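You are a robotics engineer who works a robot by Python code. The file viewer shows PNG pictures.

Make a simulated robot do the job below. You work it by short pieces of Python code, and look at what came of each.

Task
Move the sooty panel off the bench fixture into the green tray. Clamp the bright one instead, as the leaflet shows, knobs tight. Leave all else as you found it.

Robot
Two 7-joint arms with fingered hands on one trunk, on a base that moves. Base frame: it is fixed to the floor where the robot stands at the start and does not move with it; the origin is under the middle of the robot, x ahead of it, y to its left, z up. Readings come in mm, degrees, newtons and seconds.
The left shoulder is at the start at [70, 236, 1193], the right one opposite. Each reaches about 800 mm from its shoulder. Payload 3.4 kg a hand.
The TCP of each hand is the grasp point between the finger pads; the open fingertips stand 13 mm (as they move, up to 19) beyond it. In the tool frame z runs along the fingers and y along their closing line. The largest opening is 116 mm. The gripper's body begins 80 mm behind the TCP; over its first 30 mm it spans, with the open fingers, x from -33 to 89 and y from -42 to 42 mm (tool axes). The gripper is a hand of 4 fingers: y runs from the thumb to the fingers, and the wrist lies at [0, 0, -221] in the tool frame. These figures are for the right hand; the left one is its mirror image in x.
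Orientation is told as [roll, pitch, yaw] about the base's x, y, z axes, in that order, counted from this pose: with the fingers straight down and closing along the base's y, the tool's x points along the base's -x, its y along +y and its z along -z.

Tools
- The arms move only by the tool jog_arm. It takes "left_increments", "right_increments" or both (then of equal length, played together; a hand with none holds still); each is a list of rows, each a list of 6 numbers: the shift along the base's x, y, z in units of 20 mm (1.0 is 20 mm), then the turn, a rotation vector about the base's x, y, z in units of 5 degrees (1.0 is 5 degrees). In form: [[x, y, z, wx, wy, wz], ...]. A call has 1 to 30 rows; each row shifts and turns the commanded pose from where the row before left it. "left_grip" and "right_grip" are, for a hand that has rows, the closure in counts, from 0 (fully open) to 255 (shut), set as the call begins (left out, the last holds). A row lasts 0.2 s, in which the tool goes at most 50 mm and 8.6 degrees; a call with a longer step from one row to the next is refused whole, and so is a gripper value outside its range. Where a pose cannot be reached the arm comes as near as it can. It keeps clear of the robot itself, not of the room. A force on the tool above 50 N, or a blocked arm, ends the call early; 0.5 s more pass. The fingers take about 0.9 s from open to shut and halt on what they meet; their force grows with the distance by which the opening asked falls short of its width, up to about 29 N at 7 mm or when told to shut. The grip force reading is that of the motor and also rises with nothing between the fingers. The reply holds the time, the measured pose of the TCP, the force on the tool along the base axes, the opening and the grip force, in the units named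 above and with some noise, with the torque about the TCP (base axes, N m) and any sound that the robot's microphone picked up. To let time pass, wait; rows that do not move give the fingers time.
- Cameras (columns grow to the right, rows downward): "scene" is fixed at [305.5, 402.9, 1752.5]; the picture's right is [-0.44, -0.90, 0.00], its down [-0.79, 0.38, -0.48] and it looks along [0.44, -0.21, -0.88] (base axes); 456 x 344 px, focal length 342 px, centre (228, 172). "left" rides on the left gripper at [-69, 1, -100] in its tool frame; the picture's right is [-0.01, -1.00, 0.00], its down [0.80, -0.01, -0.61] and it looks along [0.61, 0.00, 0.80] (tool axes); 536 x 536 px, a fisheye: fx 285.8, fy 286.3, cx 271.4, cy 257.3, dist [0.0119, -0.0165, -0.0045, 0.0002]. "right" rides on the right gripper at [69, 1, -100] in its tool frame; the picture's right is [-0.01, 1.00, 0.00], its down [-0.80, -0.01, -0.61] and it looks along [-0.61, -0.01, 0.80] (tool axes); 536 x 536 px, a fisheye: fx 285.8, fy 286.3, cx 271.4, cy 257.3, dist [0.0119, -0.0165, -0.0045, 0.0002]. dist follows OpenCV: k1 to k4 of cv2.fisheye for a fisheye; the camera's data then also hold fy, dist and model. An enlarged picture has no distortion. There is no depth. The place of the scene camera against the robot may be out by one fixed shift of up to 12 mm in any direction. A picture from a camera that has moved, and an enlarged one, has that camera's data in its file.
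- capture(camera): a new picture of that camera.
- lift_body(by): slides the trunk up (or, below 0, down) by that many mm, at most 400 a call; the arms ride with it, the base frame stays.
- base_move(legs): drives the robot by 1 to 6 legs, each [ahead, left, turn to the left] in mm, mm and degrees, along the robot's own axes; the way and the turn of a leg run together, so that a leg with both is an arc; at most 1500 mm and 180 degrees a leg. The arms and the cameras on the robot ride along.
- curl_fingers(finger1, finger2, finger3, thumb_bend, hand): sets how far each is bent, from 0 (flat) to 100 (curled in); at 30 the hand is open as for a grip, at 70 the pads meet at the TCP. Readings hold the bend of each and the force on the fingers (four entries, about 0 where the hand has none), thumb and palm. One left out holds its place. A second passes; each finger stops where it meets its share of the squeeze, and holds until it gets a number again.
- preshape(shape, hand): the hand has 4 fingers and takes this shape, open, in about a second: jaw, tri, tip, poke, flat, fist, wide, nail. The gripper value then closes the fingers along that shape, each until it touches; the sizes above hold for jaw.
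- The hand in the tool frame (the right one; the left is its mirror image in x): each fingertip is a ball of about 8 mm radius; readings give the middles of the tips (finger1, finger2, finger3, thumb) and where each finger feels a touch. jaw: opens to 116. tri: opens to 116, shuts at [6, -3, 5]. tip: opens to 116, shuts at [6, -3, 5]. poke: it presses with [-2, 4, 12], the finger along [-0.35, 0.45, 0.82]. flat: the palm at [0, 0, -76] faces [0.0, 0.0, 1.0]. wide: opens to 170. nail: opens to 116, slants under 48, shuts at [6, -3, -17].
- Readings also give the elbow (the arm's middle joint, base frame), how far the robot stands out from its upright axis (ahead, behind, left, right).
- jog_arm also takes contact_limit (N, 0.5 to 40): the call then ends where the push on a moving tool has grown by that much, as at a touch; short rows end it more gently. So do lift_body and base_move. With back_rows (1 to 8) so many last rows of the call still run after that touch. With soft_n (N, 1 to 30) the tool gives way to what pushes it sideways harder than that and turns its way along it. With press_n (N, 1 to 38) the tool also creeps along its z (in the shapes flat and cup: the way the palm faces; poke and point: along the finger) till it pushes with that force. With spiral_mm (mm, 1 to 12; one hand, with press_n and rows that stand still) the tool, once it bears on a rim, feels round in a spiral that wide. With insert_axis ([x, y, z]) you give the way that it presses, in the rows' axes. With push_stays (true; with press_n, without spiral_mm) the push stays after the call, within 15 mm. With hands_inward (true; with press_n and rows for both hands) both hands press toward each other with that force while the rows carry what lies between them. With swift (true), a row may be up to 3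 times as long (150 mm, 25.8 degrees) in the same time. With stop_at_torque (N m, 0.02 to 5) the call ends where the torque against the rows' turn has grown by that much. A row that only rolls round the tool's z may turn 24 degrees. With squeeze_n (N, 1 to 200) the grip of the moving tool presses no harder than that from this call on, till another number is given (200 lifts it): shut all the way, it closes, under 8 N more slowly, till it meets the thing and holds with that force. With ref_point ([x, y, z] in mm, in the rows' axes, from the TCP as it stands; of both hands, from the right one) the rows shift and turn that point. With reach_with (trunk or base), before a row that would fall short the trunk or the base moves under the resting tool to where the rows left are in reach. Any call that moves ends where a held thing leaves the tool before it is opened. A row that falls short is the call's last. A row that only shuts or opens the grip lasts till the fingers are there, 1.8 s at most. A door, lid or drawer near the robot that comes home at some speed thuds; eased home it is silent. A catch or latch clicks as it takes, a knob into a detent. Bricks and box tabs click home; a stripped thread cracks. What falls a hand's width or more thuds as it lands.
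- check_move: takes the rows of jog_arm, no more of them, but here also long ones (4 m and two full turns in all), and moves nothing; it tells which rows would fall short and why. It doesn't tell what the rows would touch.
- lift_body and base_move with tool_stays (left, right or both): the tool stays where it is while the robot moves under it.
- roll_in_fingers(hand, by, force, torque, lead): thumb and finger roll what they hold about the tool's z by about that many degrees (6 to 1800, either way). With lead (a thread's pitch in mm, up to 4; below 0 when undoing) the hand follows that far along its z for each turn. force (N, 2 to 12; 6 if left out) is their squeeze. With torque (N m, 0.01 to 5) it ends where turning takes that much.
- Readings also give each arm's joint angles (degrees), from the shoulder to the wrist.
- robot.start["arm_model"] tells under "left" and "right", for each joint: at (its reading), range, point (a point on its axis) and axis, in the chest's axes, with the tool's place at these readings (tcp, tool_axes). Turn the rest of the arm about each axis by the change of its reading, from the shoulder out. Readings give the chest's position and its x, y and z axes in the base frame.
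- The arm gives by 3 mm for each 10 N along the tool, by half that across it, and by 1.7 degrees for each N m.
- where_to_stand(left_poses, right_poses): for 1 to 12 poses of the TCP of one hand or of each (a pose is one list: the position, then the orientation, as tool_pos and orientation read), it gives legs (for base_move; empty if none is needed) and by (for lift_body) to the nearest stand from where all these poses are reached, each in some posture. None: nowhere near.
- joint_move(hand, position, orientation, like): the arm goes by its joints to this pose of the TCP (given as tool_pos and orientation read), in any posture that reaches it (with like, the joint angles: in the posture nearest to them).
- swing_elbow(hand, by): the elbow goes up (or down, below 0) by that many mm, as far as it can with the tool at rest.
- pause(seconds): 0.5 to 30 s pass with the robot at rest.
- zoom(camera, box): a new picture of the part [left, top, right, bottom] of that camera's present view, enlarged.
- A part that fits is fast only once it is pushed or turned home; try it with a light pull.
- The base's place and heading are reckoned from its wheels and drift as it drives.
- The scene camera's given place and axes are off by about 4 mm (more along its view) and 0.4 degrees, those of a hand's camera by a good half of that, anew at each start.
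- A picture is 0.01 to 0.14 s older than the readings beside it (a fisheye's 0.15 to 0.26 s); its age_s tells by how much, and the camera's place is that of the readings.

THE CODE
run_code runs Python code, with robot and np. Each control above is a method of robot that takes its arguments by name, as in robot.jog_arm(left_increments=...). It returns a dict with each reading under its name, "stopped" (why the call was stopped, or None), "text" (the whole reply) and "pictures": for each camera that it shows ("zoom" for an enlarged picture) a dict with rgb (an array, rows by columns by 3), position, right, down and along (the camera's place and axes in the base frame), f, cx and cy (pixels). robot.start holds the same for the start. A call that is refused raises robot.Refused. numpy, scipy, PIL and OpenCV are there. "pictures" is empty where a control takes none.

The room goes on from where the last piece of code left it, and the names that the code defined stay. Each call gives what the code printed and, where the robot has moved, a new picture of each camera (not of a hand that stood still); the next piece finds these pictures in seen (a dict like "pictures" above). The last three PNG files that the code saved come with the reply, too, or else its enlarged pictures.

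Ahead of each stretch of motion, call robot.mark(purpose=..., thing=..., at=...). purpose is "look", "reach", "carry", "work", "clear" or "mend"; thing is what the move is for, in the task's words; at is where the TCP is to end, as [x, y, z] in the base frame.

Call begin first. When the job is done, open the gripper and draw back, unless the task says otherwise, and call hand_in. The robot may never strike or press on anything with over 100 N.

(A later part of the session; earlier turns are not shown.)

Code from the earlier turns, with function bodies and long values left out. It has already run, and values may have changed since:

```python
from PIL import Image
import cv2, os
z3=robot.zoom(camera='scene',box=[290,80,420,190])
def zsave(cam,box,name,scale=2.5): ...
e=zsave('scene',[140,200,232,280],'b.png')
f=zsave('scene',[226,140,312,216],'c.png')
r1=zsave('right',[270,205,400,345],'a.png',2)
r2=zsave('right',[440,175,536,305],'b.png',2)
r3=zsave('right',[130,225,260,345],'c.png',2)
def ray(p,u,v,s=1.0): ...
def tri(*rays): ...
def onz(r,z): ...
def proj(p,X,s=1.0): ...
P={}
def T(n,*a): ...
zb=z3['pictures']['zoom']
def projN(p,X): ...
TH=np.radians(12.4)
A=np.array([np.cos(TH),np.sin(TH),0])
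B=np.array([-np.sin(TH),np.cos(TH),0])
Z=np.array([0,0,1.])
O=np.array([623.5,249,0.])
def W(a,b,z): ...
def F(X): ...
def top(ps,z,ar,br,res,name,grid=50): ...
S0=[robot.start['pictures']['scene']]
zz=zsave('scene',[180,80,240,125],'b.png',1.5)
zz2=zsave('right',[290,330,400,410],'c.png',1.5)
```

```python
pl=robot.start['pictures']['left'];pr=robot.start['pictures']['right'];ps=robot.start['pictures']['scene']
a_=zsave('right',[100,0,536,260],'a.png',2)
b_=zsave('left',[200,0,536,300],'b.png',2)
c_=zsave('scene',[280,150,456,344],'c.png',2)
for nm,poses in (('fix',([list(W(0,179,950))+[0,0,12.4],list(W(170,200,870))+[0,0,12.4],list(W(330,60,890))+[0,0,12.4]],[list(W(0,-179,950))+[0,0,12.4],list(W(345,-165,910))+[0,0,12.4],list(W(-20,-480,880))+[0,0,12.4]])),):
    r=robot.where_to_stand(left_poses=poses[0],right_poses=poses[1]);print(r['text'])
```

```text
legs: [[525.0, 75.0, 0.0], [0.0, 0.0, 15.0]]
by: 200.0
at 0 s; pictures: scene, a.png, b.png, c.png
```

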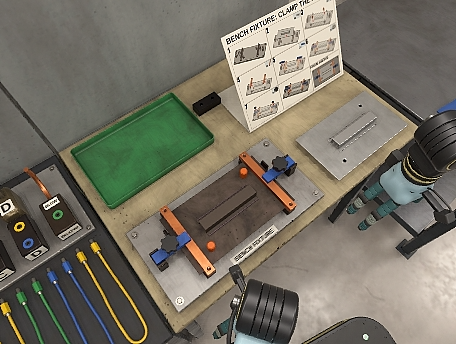

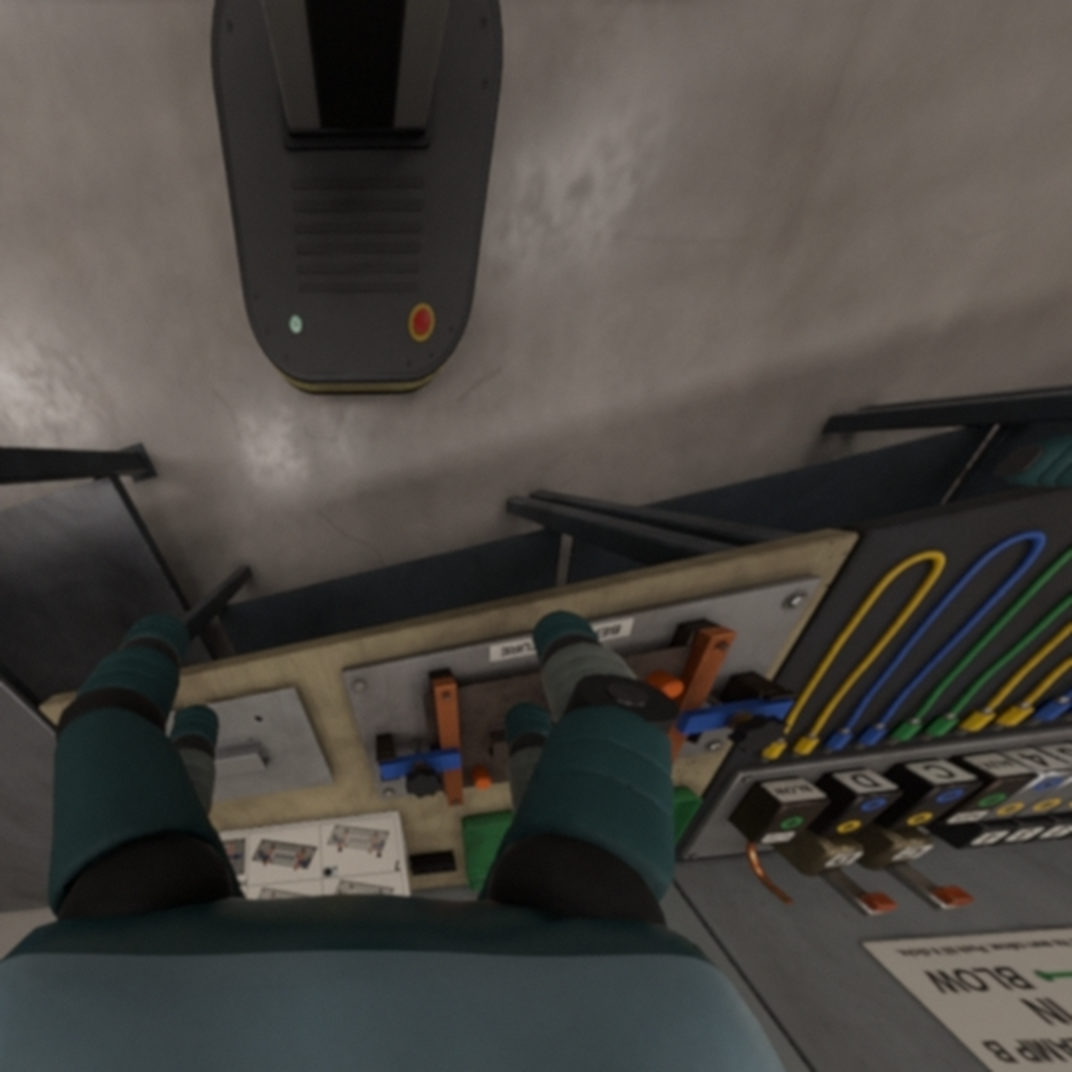

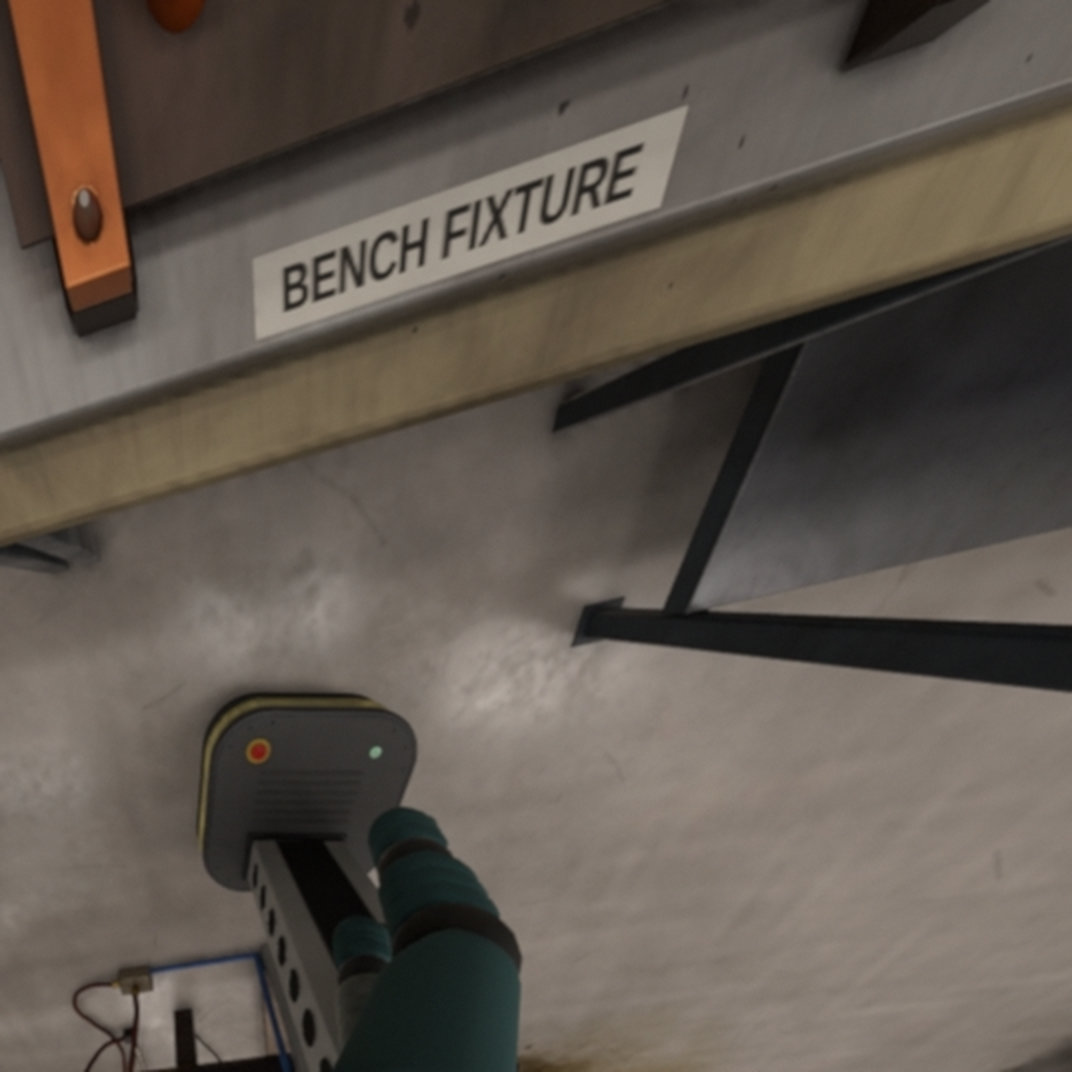

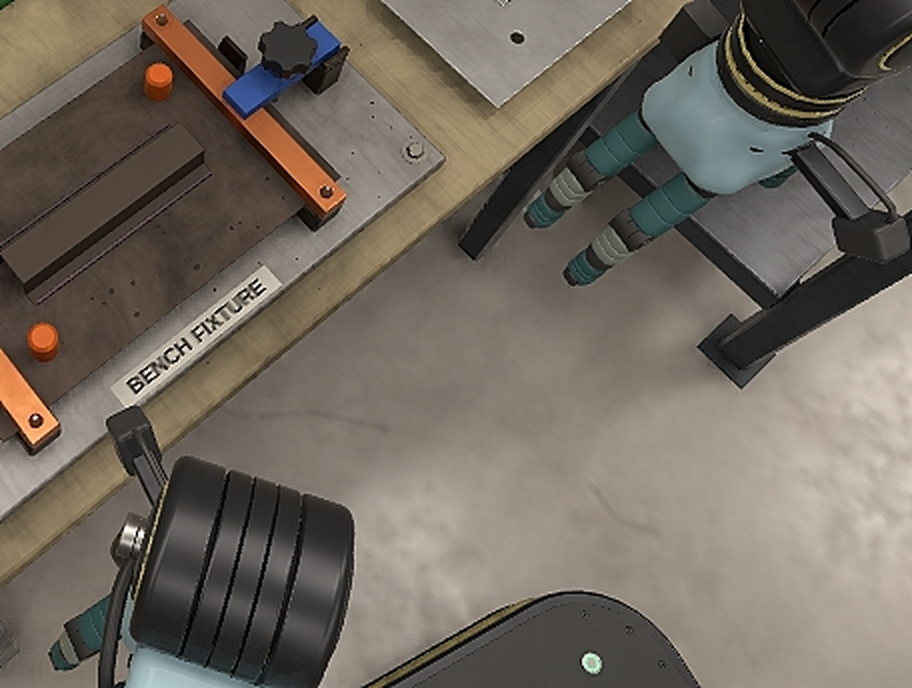

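```python
X,er=tri(ray(a_,296,324,2),ray(b_,376,752,2));print('led',X,er)
X2,er=tri(ray(a_,422,322,2),ray(b_,258,751,2));print('estop',X2,er)
zb_=X[2]
print('base front',onz(ray(a_,355,381,2),zb_),onz(ray(a_,355,393,2),zb_-40),'sides',onz(ray(a_,230,200,2),zb_),onz(ray(a_,488,200,2),zb_))
print('column front',onz(ray(a_,288,147,2),zb_),onz(ray(a_,428,147,2),zb_))
for n,(u,v) in {'rack leg':(150,465),'right leg':(248,572),'left leg':(510,505),'left leg2':(533,495)}.items():
    X=onz(ray(a_,u,v,2),0);print(n,X,F(X))
for z in (0,100,200,300):
    print(z,'dark edge',F(onz(ray(a_,240,603,2),z)),F(onz(ray(a_,540,532,2),z)))
print('right leg, left cam',F(onz(ray(b_,556,425,2),0)),' rack leg',F(onz(ray(b_,600,620,2),0)))
print('table edge',F(onz(ray(a_,857,537,2),857)),F(onz(ray(a_,60,698,2),857)))
print('robot now',F([0,0,0]))
```

```text
led [ 135.6 -120.4  250. ] [0.7 0.7]
estop [135.2 123.  249.3] [0.8 0.8]
base front [216.3  -7.9 250. ] [229.9  -8.8 210. ] sides [  -3.2 -213.9  250. ] [  1.  219.5 250. ]
column front [ -50.9 -109.5  250. ] [-48.8 113.2 250. ]
rack leg [ 354.8 -618.     0. ] [-448.6 -789.1    0. ]
right leg [ 656.9 -393.9    0. ] [-105.4 -635.1    0. ]
left leg [464.5 467.2   0. ] [-108.5  247.2    0. ]
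left leg2 [438.8 530.8   0. ] [-119.9  314.9    0. ]
0 dark edge [ -10.6 -710.2    0. ] [ -8.9 345.6   0. ]
100 dark edge [ -36.7 -666.3  100. ] [-35.1 302.4 100. ]
200 dark edge [ -62.7 -622.4  200. ] [-61.3 259.3 200. ]
300 dark edge [ -88.7 -578.6  300. ] [-87.5 216.1 300. ]
right leg, left cam [-120.3 -623.6    0. ]  rack leg [-458.9 -822.     0. ]
table edge [-160.9  272.8  857. ] [-169.9 -620.6  857. ]
robot now [-662.4 -109.3    0. ]
at 0 s; pictures: none, as the robot has not moved
```

```python
from scipy.spatial.transform import Rotation as Rot
from scipy.optimize import least_squares
AM=robot.start['arm_model']
def rodr(k,t):
    K=np.array([[0,-k[2],k[1]],[k[2],0,-k[0]],[-k[1],k[0],0]]);return np.eye(3)+np.sin(t)*K+(1-np.cos(t))*K@K
def fk(h,q,full=False):
    m=AM[h];R=np.eye(3);t=np.zeros(3);pts=[];ax=[]
    for i in range(7):
        k=np.array(m['axis'][i]);k=k/np.linalg.norm(k);p=np.array(m['point'][i])
        pts.append(R@p+t);ax.append(R@k)
        Ri=rodr(k,np.radians(q[i]-m['at'][i]));ti=p-Ri@p
        t=R@ti+t;R=R@Ri
    X=R@np.array(m['tcp'])+t;Rt=R@np.array(m['tool_axes']).T
    return (X,Rt,np.array(pts),np.array(ax)) if full else (X,Rt)
R0=np.diag([-1.,1,-1])
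def Rof(o): return Rot.from_euler('xyz',o,degrees=True).as_matrix()@R0
def oof(R): return Rot.from_matrix(R@R0.T).as_euler('xyz',degrees=True)
for h in ('left','right'):
    best=0
    for q4 in range(2,60,2):
        q=list(AM[h]['at']);q[3]=q4
        X,Rt,pts,ax=fk(h,q,True);dd=np.linalg.norm(pts[5]-pts[1])
        if q4 in(2,10,20,30,40,50): print(h,q4,dd)
    q[3]=144;X,Rt,pts,ax=fk(h,q,True);print('min',np.linalg.norm(pts[5]-pts[1]))
for z in (150,200,250,300):
    print(z,'gap',F(onz(ray(a_,567,536,2),z)),F(onz(ray(a_,562,582,2),z)))
sh=zsave('right',[300,170,440,230],'a.png',2)
tr=zsave('scene',[60,85,225,215],'b.png',2.5)
X,er=tri(ray(zz,241,278,1.5),ray(zz2,316,443,1.5));print('hole1',F(X),er)
X,er=tri(ray(zz,365,205,1.5),ray(zz2,203,457,1.5));print('hole2',F(X),er)
X,er=tri(ray(zz,220,418,1.5),ray(zz2,359,347,1.5));print('holder bottom',F(X),er)
```

```text
left 2 577.9698538411909
left 10 579.8604530571412
left 20 578.2617656013758
left 30 572.2739501101712
left 40 561.9429535069524
left 50 547.3480882337786
min 234.53988022647647
right 2 577.8568924637565
right 10 579.7506260400368
right 20 578.1566360521083
right 30 572.174350520582
right 40 561.8496750297148
right 50 547.2618754726396
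min 234.54612579194603
150 gap [-20.2 357.4 150. ] [112.1 360.7 150. ]
200 gap [-34.6 332.2 200. ] [ 91.5 335.4 200. ]
250 gap [-49. 307. 250.] [ 70.9 310.  250. ]
300 gap [-63.4 281.8 300. ] [ 50.2 284.7 300. ]
hole1 [ 355.8 -164.7  874.7] [4.8 4.8]
hole2 [ 355.6 -209.3  875.2] [4.5 4.5]
holder bottom [ 336.3 -141.   848.3] [4.8 4.8]
at 0 s; pictures: a.png, b.png
```

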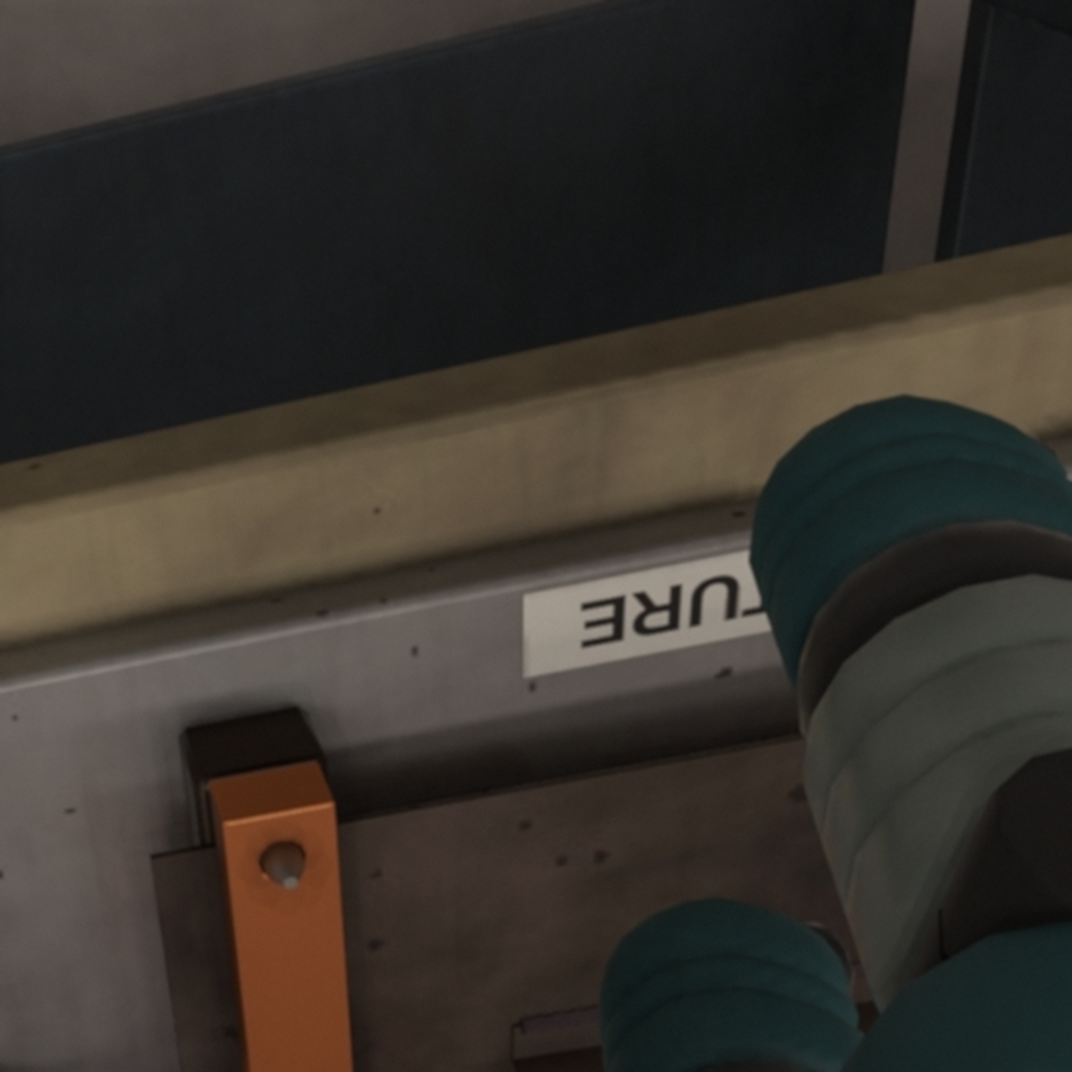

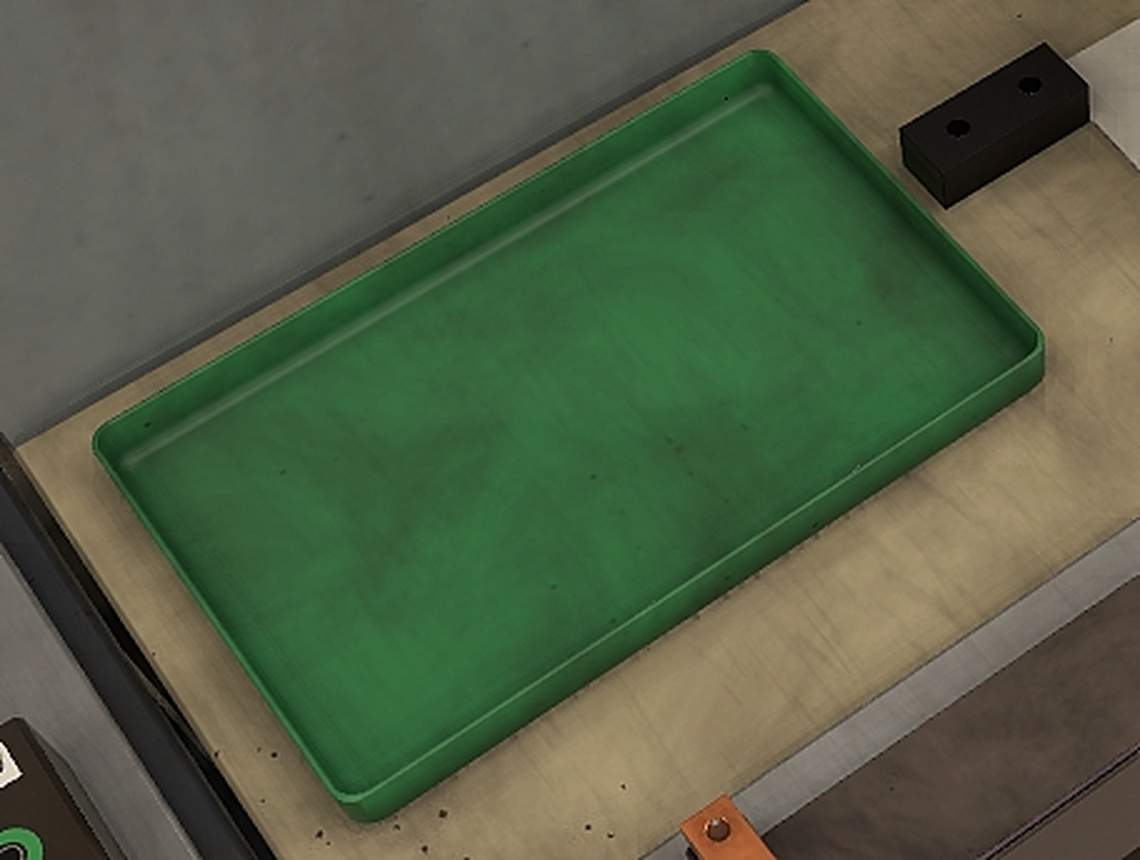

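```python
sh=zsave('right',[370,110,470,210],'a.png',2)
sh2=zsave('right',[120,150,200,240],'b.png',2)
sh3=zsave('left',[290,115,430,250],'c.png',2)
```

```text
at 0 s; pictures: a.png, b.png, c.png
```

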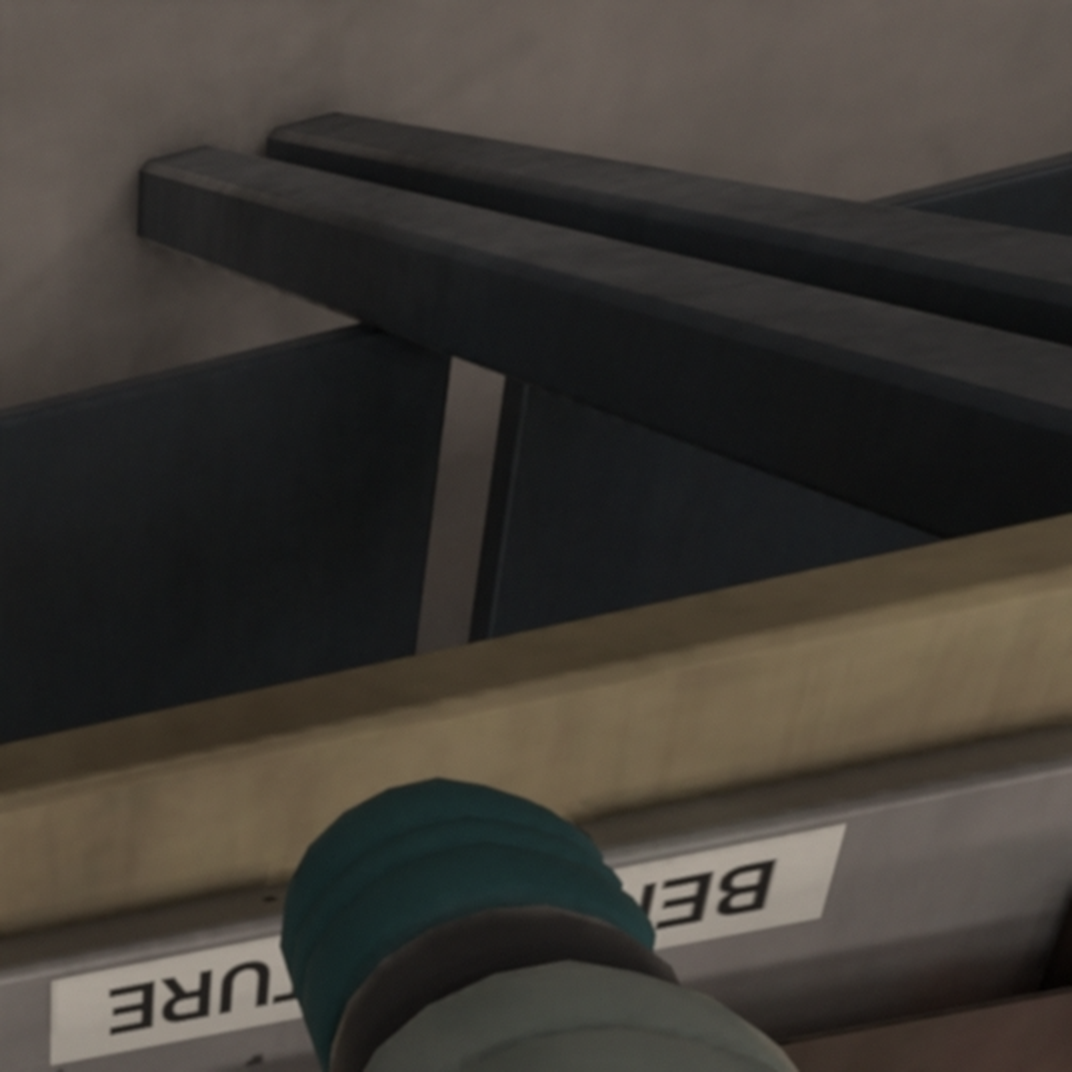

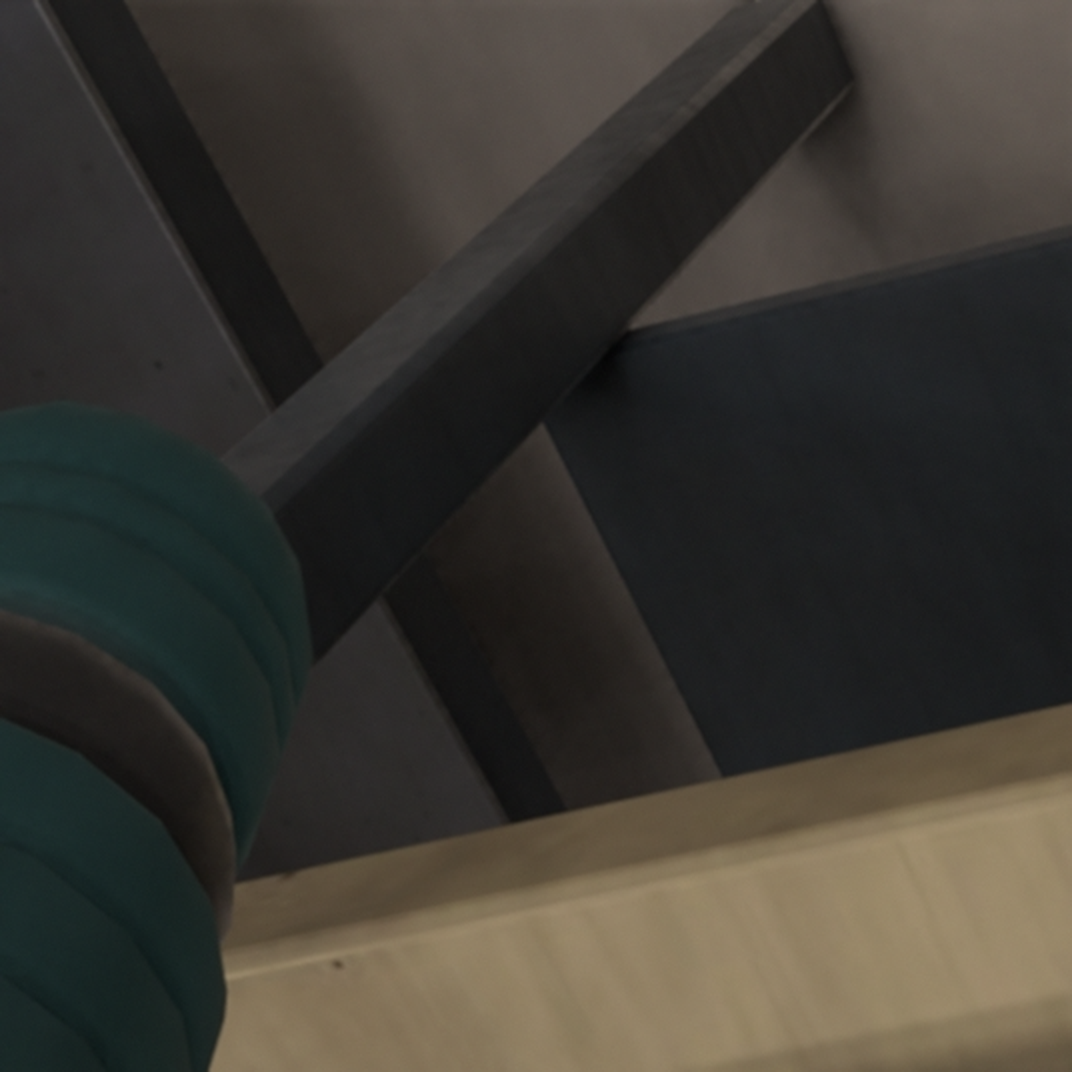

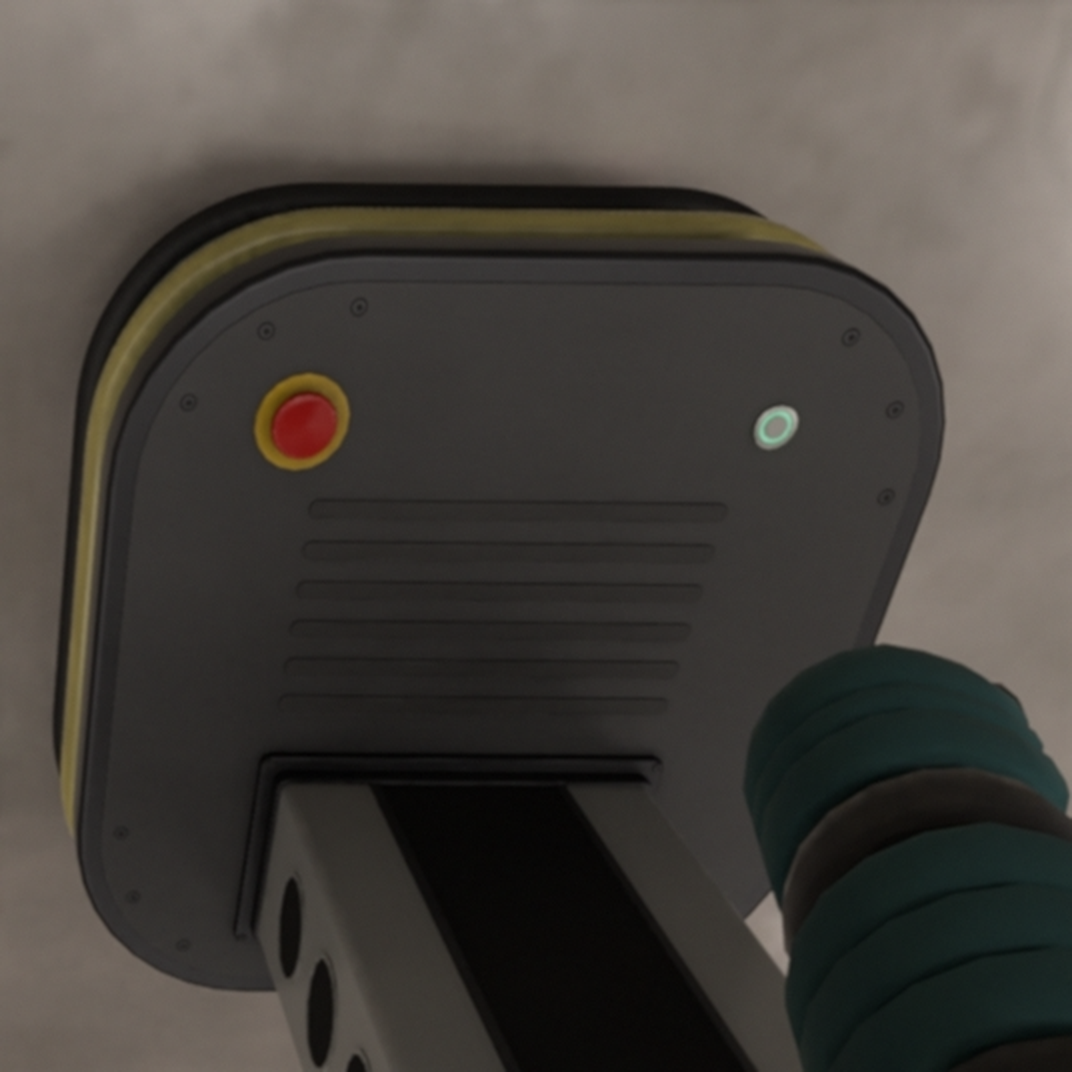

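```python
print('leg L foot', [F(onz(ray(sh,u,v,2),0)) for u,v in ((139,236),(143,163),(205,147),(268,135),(337,113))])
print('leg R foot', [F(onz(ray(sh2,u,v,2),0)) for u,v in ((853,80),(820,2))])
for z in (150,200,220,250,280,300):
    print(z,'L',F(onz(ray(sh,375,328,2),z)),'L edge',F(onz(ray(sh,451,358,2),z)),'nb edge',F(onz(ray(sh,527,385,2),z)),'R',F(onz(ray(sh2,628,334,2),z)),'R edge',F(onz(ray(sh2,545,425,2),z)))
# base outline
for (u,v),z in (((520,256),250),((520,185),60),((520,210),150)):
    print(onz(ray(sh3,u,v,2),z))
for z in (40,80,120,160,200,250): print(z,onz(ray(sh3,520,185,2),z),onz(ray(a_,355,393,2),z))
```

```text
leg L foot [array([-92.7, 235.6,   0. ]), array([-128.5,  236.5,    0. ]), array([-128.6,  269.7,    0. ]), array([-126.7,  303.3,    0. ]), array([-128.8,  339.5,    0. ])]
leg R foot [array([ -92.5, -623.2,    0. ]), array([-123.3, -623.6,    0. ])]
150 L [-52.7 303.5 150. ] L edge [-29.6 343.3 150. ] nb edge [ -7.5 383.5 150. ] R [ -54.9 -688.9  150. ] R edge [ -29.5 -736.4  150. ]
200 L [-65.6 280.9 200. ] L edge [-43.5 318.7 200. ] nb edge [-22.5 357.1 200. ] R [ -67.7 -664.9  200. ] R edge [ -43.5 -710.1  200. ]
220 L [-70.8 271.8 220. ] L edge [-49.1 308.9 220. ] nb edge [-28.5 346.5 220. ] R [ -72.8 -655.3  220. ] R edge [ -49.1 -699.6  220. ]
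250 L [-78.5 258.2 250. ] L edge [-57.5 294.2 250. ] nb edge [-37.5 330.6 250. ] R [ -80.5 -640.9  250. ] R edge [ -57.4 -683.9  250. ]
280 L [-86.2 244.6 280. ] L edge [-65.9 279.5 280. ] nb edge [-46.5 314.8 280. ] R [ -88.1 -626.5  280. ] R edge [ -65.8 -668.1  280. ]
300 L [-91.4 235.5 300. ] L edge [-71.5 269.7 300. ] nb edge [-52.5 304.2 300. ] R [ -93.2 -616.9  300. ] R edge [ -71.4 -657.6  300. ]
[213.7  30.4 250. ]
[212.  -25.4  60. ]
[215.5   1.7 150. ]
40 [208.6 -32.   40. ] [210.7 -11.1  40. ]
80 [215.4 -18.8  80. ] [215.2 -10.6  80. ]
120 [222.2  -5.5 120. ] [219.7 -10.  120. ]
160 [229.1   7.7 160. ] [224.2  -9.5 160. ]
200 [235.9  21.  200. ] [228.7  -9.  200. ]
250 [244.4  37.5 250. ] [234.4  -8.3 250. ]
at 0 s; pictures: none, as the robot has not moved
```

```python
zl=z['pictures']['zoom'] if isinstance(z,dict) and 'pictures' in z else robot.zoom(camera='scene',box=[215,0,355,135])['pictures']['zoom']
bl,er=tri(ray(zl,139,337),ray(zz2,80,150,1.5));print('leaflet bottom left',F(bl),er)
o,d=ray(zl,64,97)
for bb in (-225,-232,-240):
    t=(bb-(o-O)@B)/(d@B);print('top left',F(o+t*d))
print('bottom right',F(onz(ray(zl,378,189),852)))
for zz_ in (875,885):
    print([F(onz(ray(tr,u,v,2.5),zz_)) for u,v in ((93,440),(345,802),(1046,340),(760,48))])
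print([F(onz(ray(tr,u,v,2.5),850)) for u,v in ((365,823),(1044,378))])
def ik(h,X,R,q0,w=0.02):
    lo,hi=np.array(AM[h]['range']).T
    q0=np.clip(np.array(q0,float),lo+1e-3,hi-1e-3)
    def res(q):
        x,r=fk(h,q)
        return np.r_[x-X,Rot.from_matrix(r@R.T).as_rotvec()*300,w*(q-q0)]
    s=least_squares(res,q0,bounds=(lo,hi),max_nfev=60)
    return s.x,np.linalg.norm(s.fun[:6])
def stand(ar,br,rel,cz):
    c=W(ar,br,cz);hd=TH+np.radians(rel);Rb=rodr(Z,hd);return c,Rb
tasksL={'knobL':(0,179,940),'pinL':(-58,99,905),'pinR':(58,-99,905),'panel':(0,0,905),'tray':(330,65,870),'h1':(355,-165,900),'h2':(355,-209,900),'strip':(168,140,860)}
tasksR={'knobR':(0,-179,940),'panel':(0,0,905),'bright':(-28,-480,870),'park':(130,-300,860),'pinR':(58,-99,905)}
for st in ((-290,-120,0,1250),(-305,-130,-12.4,1250),(-320,-140,-22,1250),(-290,-130,-15,1250)):
    c,Rb=stand(*st);print(st)
    for h,ts,sy in (('left',tasksL,235),('right',tasksR,-237)):
        sh_=c+Rb@np.array([70,sy,0])
        print(h,F(sh_),{k:(int(np.linalg.norm((W(*v)-sh_)[:2])),int(np.linalg.norm(W(*v)+221*Z-sh_))) for k,v in ts.items()})
```

```text
leaflet bottom left [ 181.6 -229.8  851.4] [5.7 5.7]
top left [ 317.6 -225.  1137.4]
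top left [ 327.  -232.  1127.7]
top left [ 337.8 -240.  1116.6]
bottom right [ 171.7 -662.4  852. ]
[array([455.4, 250.7, 875. ]), array([223.7, 247.2, 875. ]), array([ 229.3, -126.6,  875. ]), array([ 463.4, -120.9,  875. ])]
[array([447.1, 250.4, 885. ]), array([218. , 246.8, 885. ]), array([ 223.6, -122.6,  885. ]), array([ 454.9, -117. ,  885. ])]
[array([224., 246., 850.]), array([ 226.7, -122.3,  850. ])]
(-290, -120, 0, 1250)
left [-220.  115. 1250.] {'knobL': (229, 245), 'pinL': (162, 204), 'pinR': (350, 372), 'panel': (248, 277), 'tray': (552, 574), 'h1': (639, 652), 'h2': (660, 672), 'strip': (388, 423)}
right [-220. -357. 1250.] {'knobR': (282, 296), 'panel': (419, 437), 'bright': (228, 277), 'park': (354, 392), 'pinR': (379, 399)}
(-305, -130, -12.4, 1250)
left [-186.2   84.5 1250. ] {'knobL': (208, 226), 'pinL': (128, 178), 'pinR': (305, 329), 'panel': (204, 239), 'tray': (516, 540), 'h1': (595, 609), 'h2': (615, 628), 'strip': (358, 396)}
right [-287.5 -376.5 1250. ] {'knobR': (348, 359), 'panel': (473, 489), 'bright': (279, 321), 'park': (424, 456), 'pinR': (443, 460)}
(-320, -140, -22, 1250)
left [-167.1   51.7 1250. ] {'knobL': (210, 228), 'pinL': (118, 171), 'pinR': (270, 297), 'panel': (174, 214), 'tray': (497, 522), 'h1': (565, 579), 'h2': (583, 597), 'strip': (346, 385)}
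right [-343.9 -386.  1250. ] {'knobR': (401, 411), 'panel': (516, 531), 'bright': (329, 365), 'park': (481, 510), 'pinR': (493, 509)}
(-290, -130, -15, 1250)
left [-161.6   78.9 1250. ] {'knobL': (190, 209), 'pinL': (105, 162), 'pinR': (282, 308), 'panel': (179, 218), 'tray': (491, 516), 'h1': (571, 585), 'h2': (591, 605), 'strip': (335, 375)}
right [-283.7 -377.  1250. ] {'knobR': (346, 357), 'panel': (471, 487), 'bright': (275, 318), 'park': (420, 453), 'pinR': (440, 457)}
at 0 s; pictures: 035_zoom.png
```

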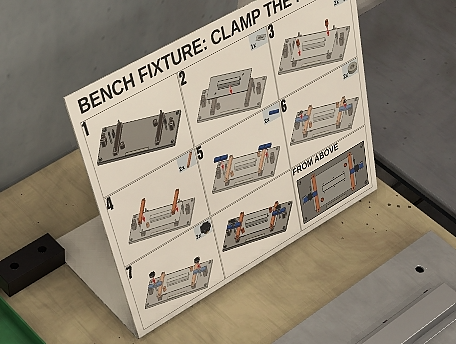

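```python
ST=dict(robot.start)
def upd(r):
    for k,v in r.items():
        if k not in('pictures','text'): ST[k]=v
    return r
def show(h,r=None):
    r=r or ST
    print(h,'t',r.get('t'),'F',F(r[h+'_tool_pos']),'ori',r[h+'_orientation'],'force',r[h+'_contact_force'],'tq',r[h+'_ft_torque'],'w',r[h+'_width'],'gf',r[h+'_grasp_force'],'stop',r.get('stopped'))
tgt=W(-318,-150,0);print(tgt)
robot.mark(purpose='reach',thing='bench fixture',at=[674,372,1054])
r=upd(robot.base_move(legs=[[345,35,0]]))
print(r['text'])
V1=r['pictures']
```

```text
[345.1  34.2   0. ]
t: 3.2
left_tool_pos: [663.5, 377.1, 1053.3]
left_orientation: [-0.2, 0.1, 0.3]
left_contact_force: [0.0, -0.6, -1.0]
left_ft_torque: [-0.02, 0.0, -0.02]
left_width: 116.1
left_grasp_force: 0.1
left_shape: jaw
left_bend: [30.0, 30.0, 30.0, 30.0]
left_finger forces: [0.1, 0.0, 0.0, 0.0, 0.0, 0.0]
left_fingertips: [[-19.1, 65.7, 4.7], [19.3, 66.3, 5.6], [18.6, -66.5, 4.4], [-19.3, -67.0, 4.4]]
left_joint angles: [11.7, 77.5, 10.5, 132.0, 95.8, -114.8, 133.4]
left_elbow: [440.7, 540.9, 1144.2]
right_tool_pos: [746.3, 44.7, 1112.1]
right_orientation: [0.0, 0.0, 0.4]
right_contact_force: [0.1, 0.5, 0.4]
right_ft_torque: [-0.01, 0.0, -0.02]
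right_width: 115.9
right_grasp_force: 0.1
right_shape: jaw
right_bend: [30.0, 30.0, 30.0, 30.0]
right_finger forces: [0.0, 0.0, 0.1, 0.0, 0.1, 0.1]
right_fingertips: [[19.0, 66.2, 4.8], [-18.8, 66.2, 4.9], [-19.2, -66.2, 5.3], [18.9, -66.0, 4.6]]
right_joint angles: [89.9, 11.3, -64.7, 93.3, 91.4, -115.3, -7.8]
right_elbow: [675.9, -224.7, 1203.4]
trunk travel left (down, up): [-700.0, 240.0]
robot x, y, heading: [335.8, 34.6, 0.4]
stands out: [451.0, 263.0, 578.0, 328.0]
chest position: [337.9, 38.1, 1192.8]
chest axes: [[1.0, 0.0058, -0.002], [-0.0058, 1.0, -0.0013], [0.002, 0.0013, 1.0]]
at 3 s; pictures: scene, right, left
```

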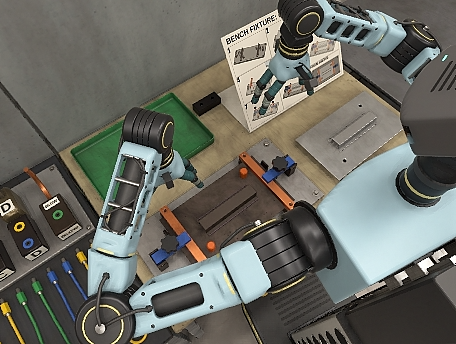

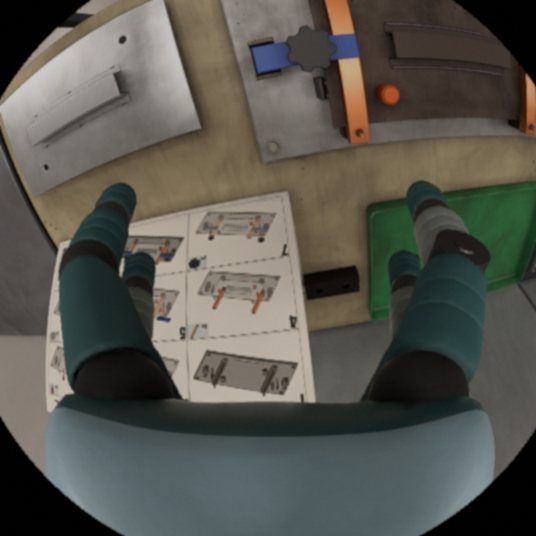

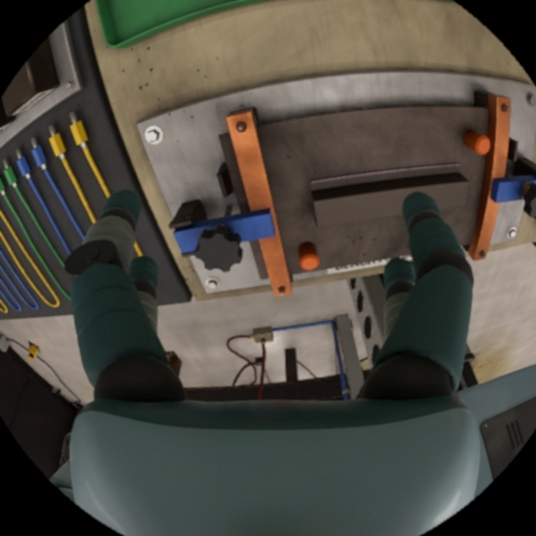

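```python
def look(cam,X,half,name=None,scale=2,base=None):
    p=base or robot.capture(camera=cam)['pictures'][cam]
    u,v=proj(p,X)
    dist=np.linalg.norm(np.array(X)-p['position']);hp=max(p['f']*half/dist,20)
    H,Wd=p['rgb'].shape[:2]
    box=[int(max(0,u-hp)),int(max(0,v-hp)),int(min(Wd,u+hp)),int(min(H,v+hp))]
    z=robot.zoom(camera=cam,box=box)['pictures']['zoom']
    if name:
        im=Image.fromarray(z['rgb']);im.resize((int(im.width*scale),int(im.height*scale)),Image.LANCZOS).save(name)
    return z
L1a=look('left',W(0,170,915),115,'a.png')
R1a=look('right',W(30,-160,910),100,'b.png')
L1b=look('left',W(10,-130,910),130,'c.png')
for z in (L1a,R1a,L1b): print(z['position'],z['f'],z['cx'],z['cy'])
R1b=look('right',W(-28,-480,860),190)
R1c=look('right',W(355,-185,875),70)
L1c=look('left',W(0,0,900),130)
```

```text
[ 731.4  377.7 1153.2] 540.3 374.1 349.1
[ 676.8   43.9 1213.6] 443.1 116.7 669.2
[ 731.4  377.7 1153.2] 237.2 27.2 508.4
at 3 s; pictures: a.png, b.png, c.png
```

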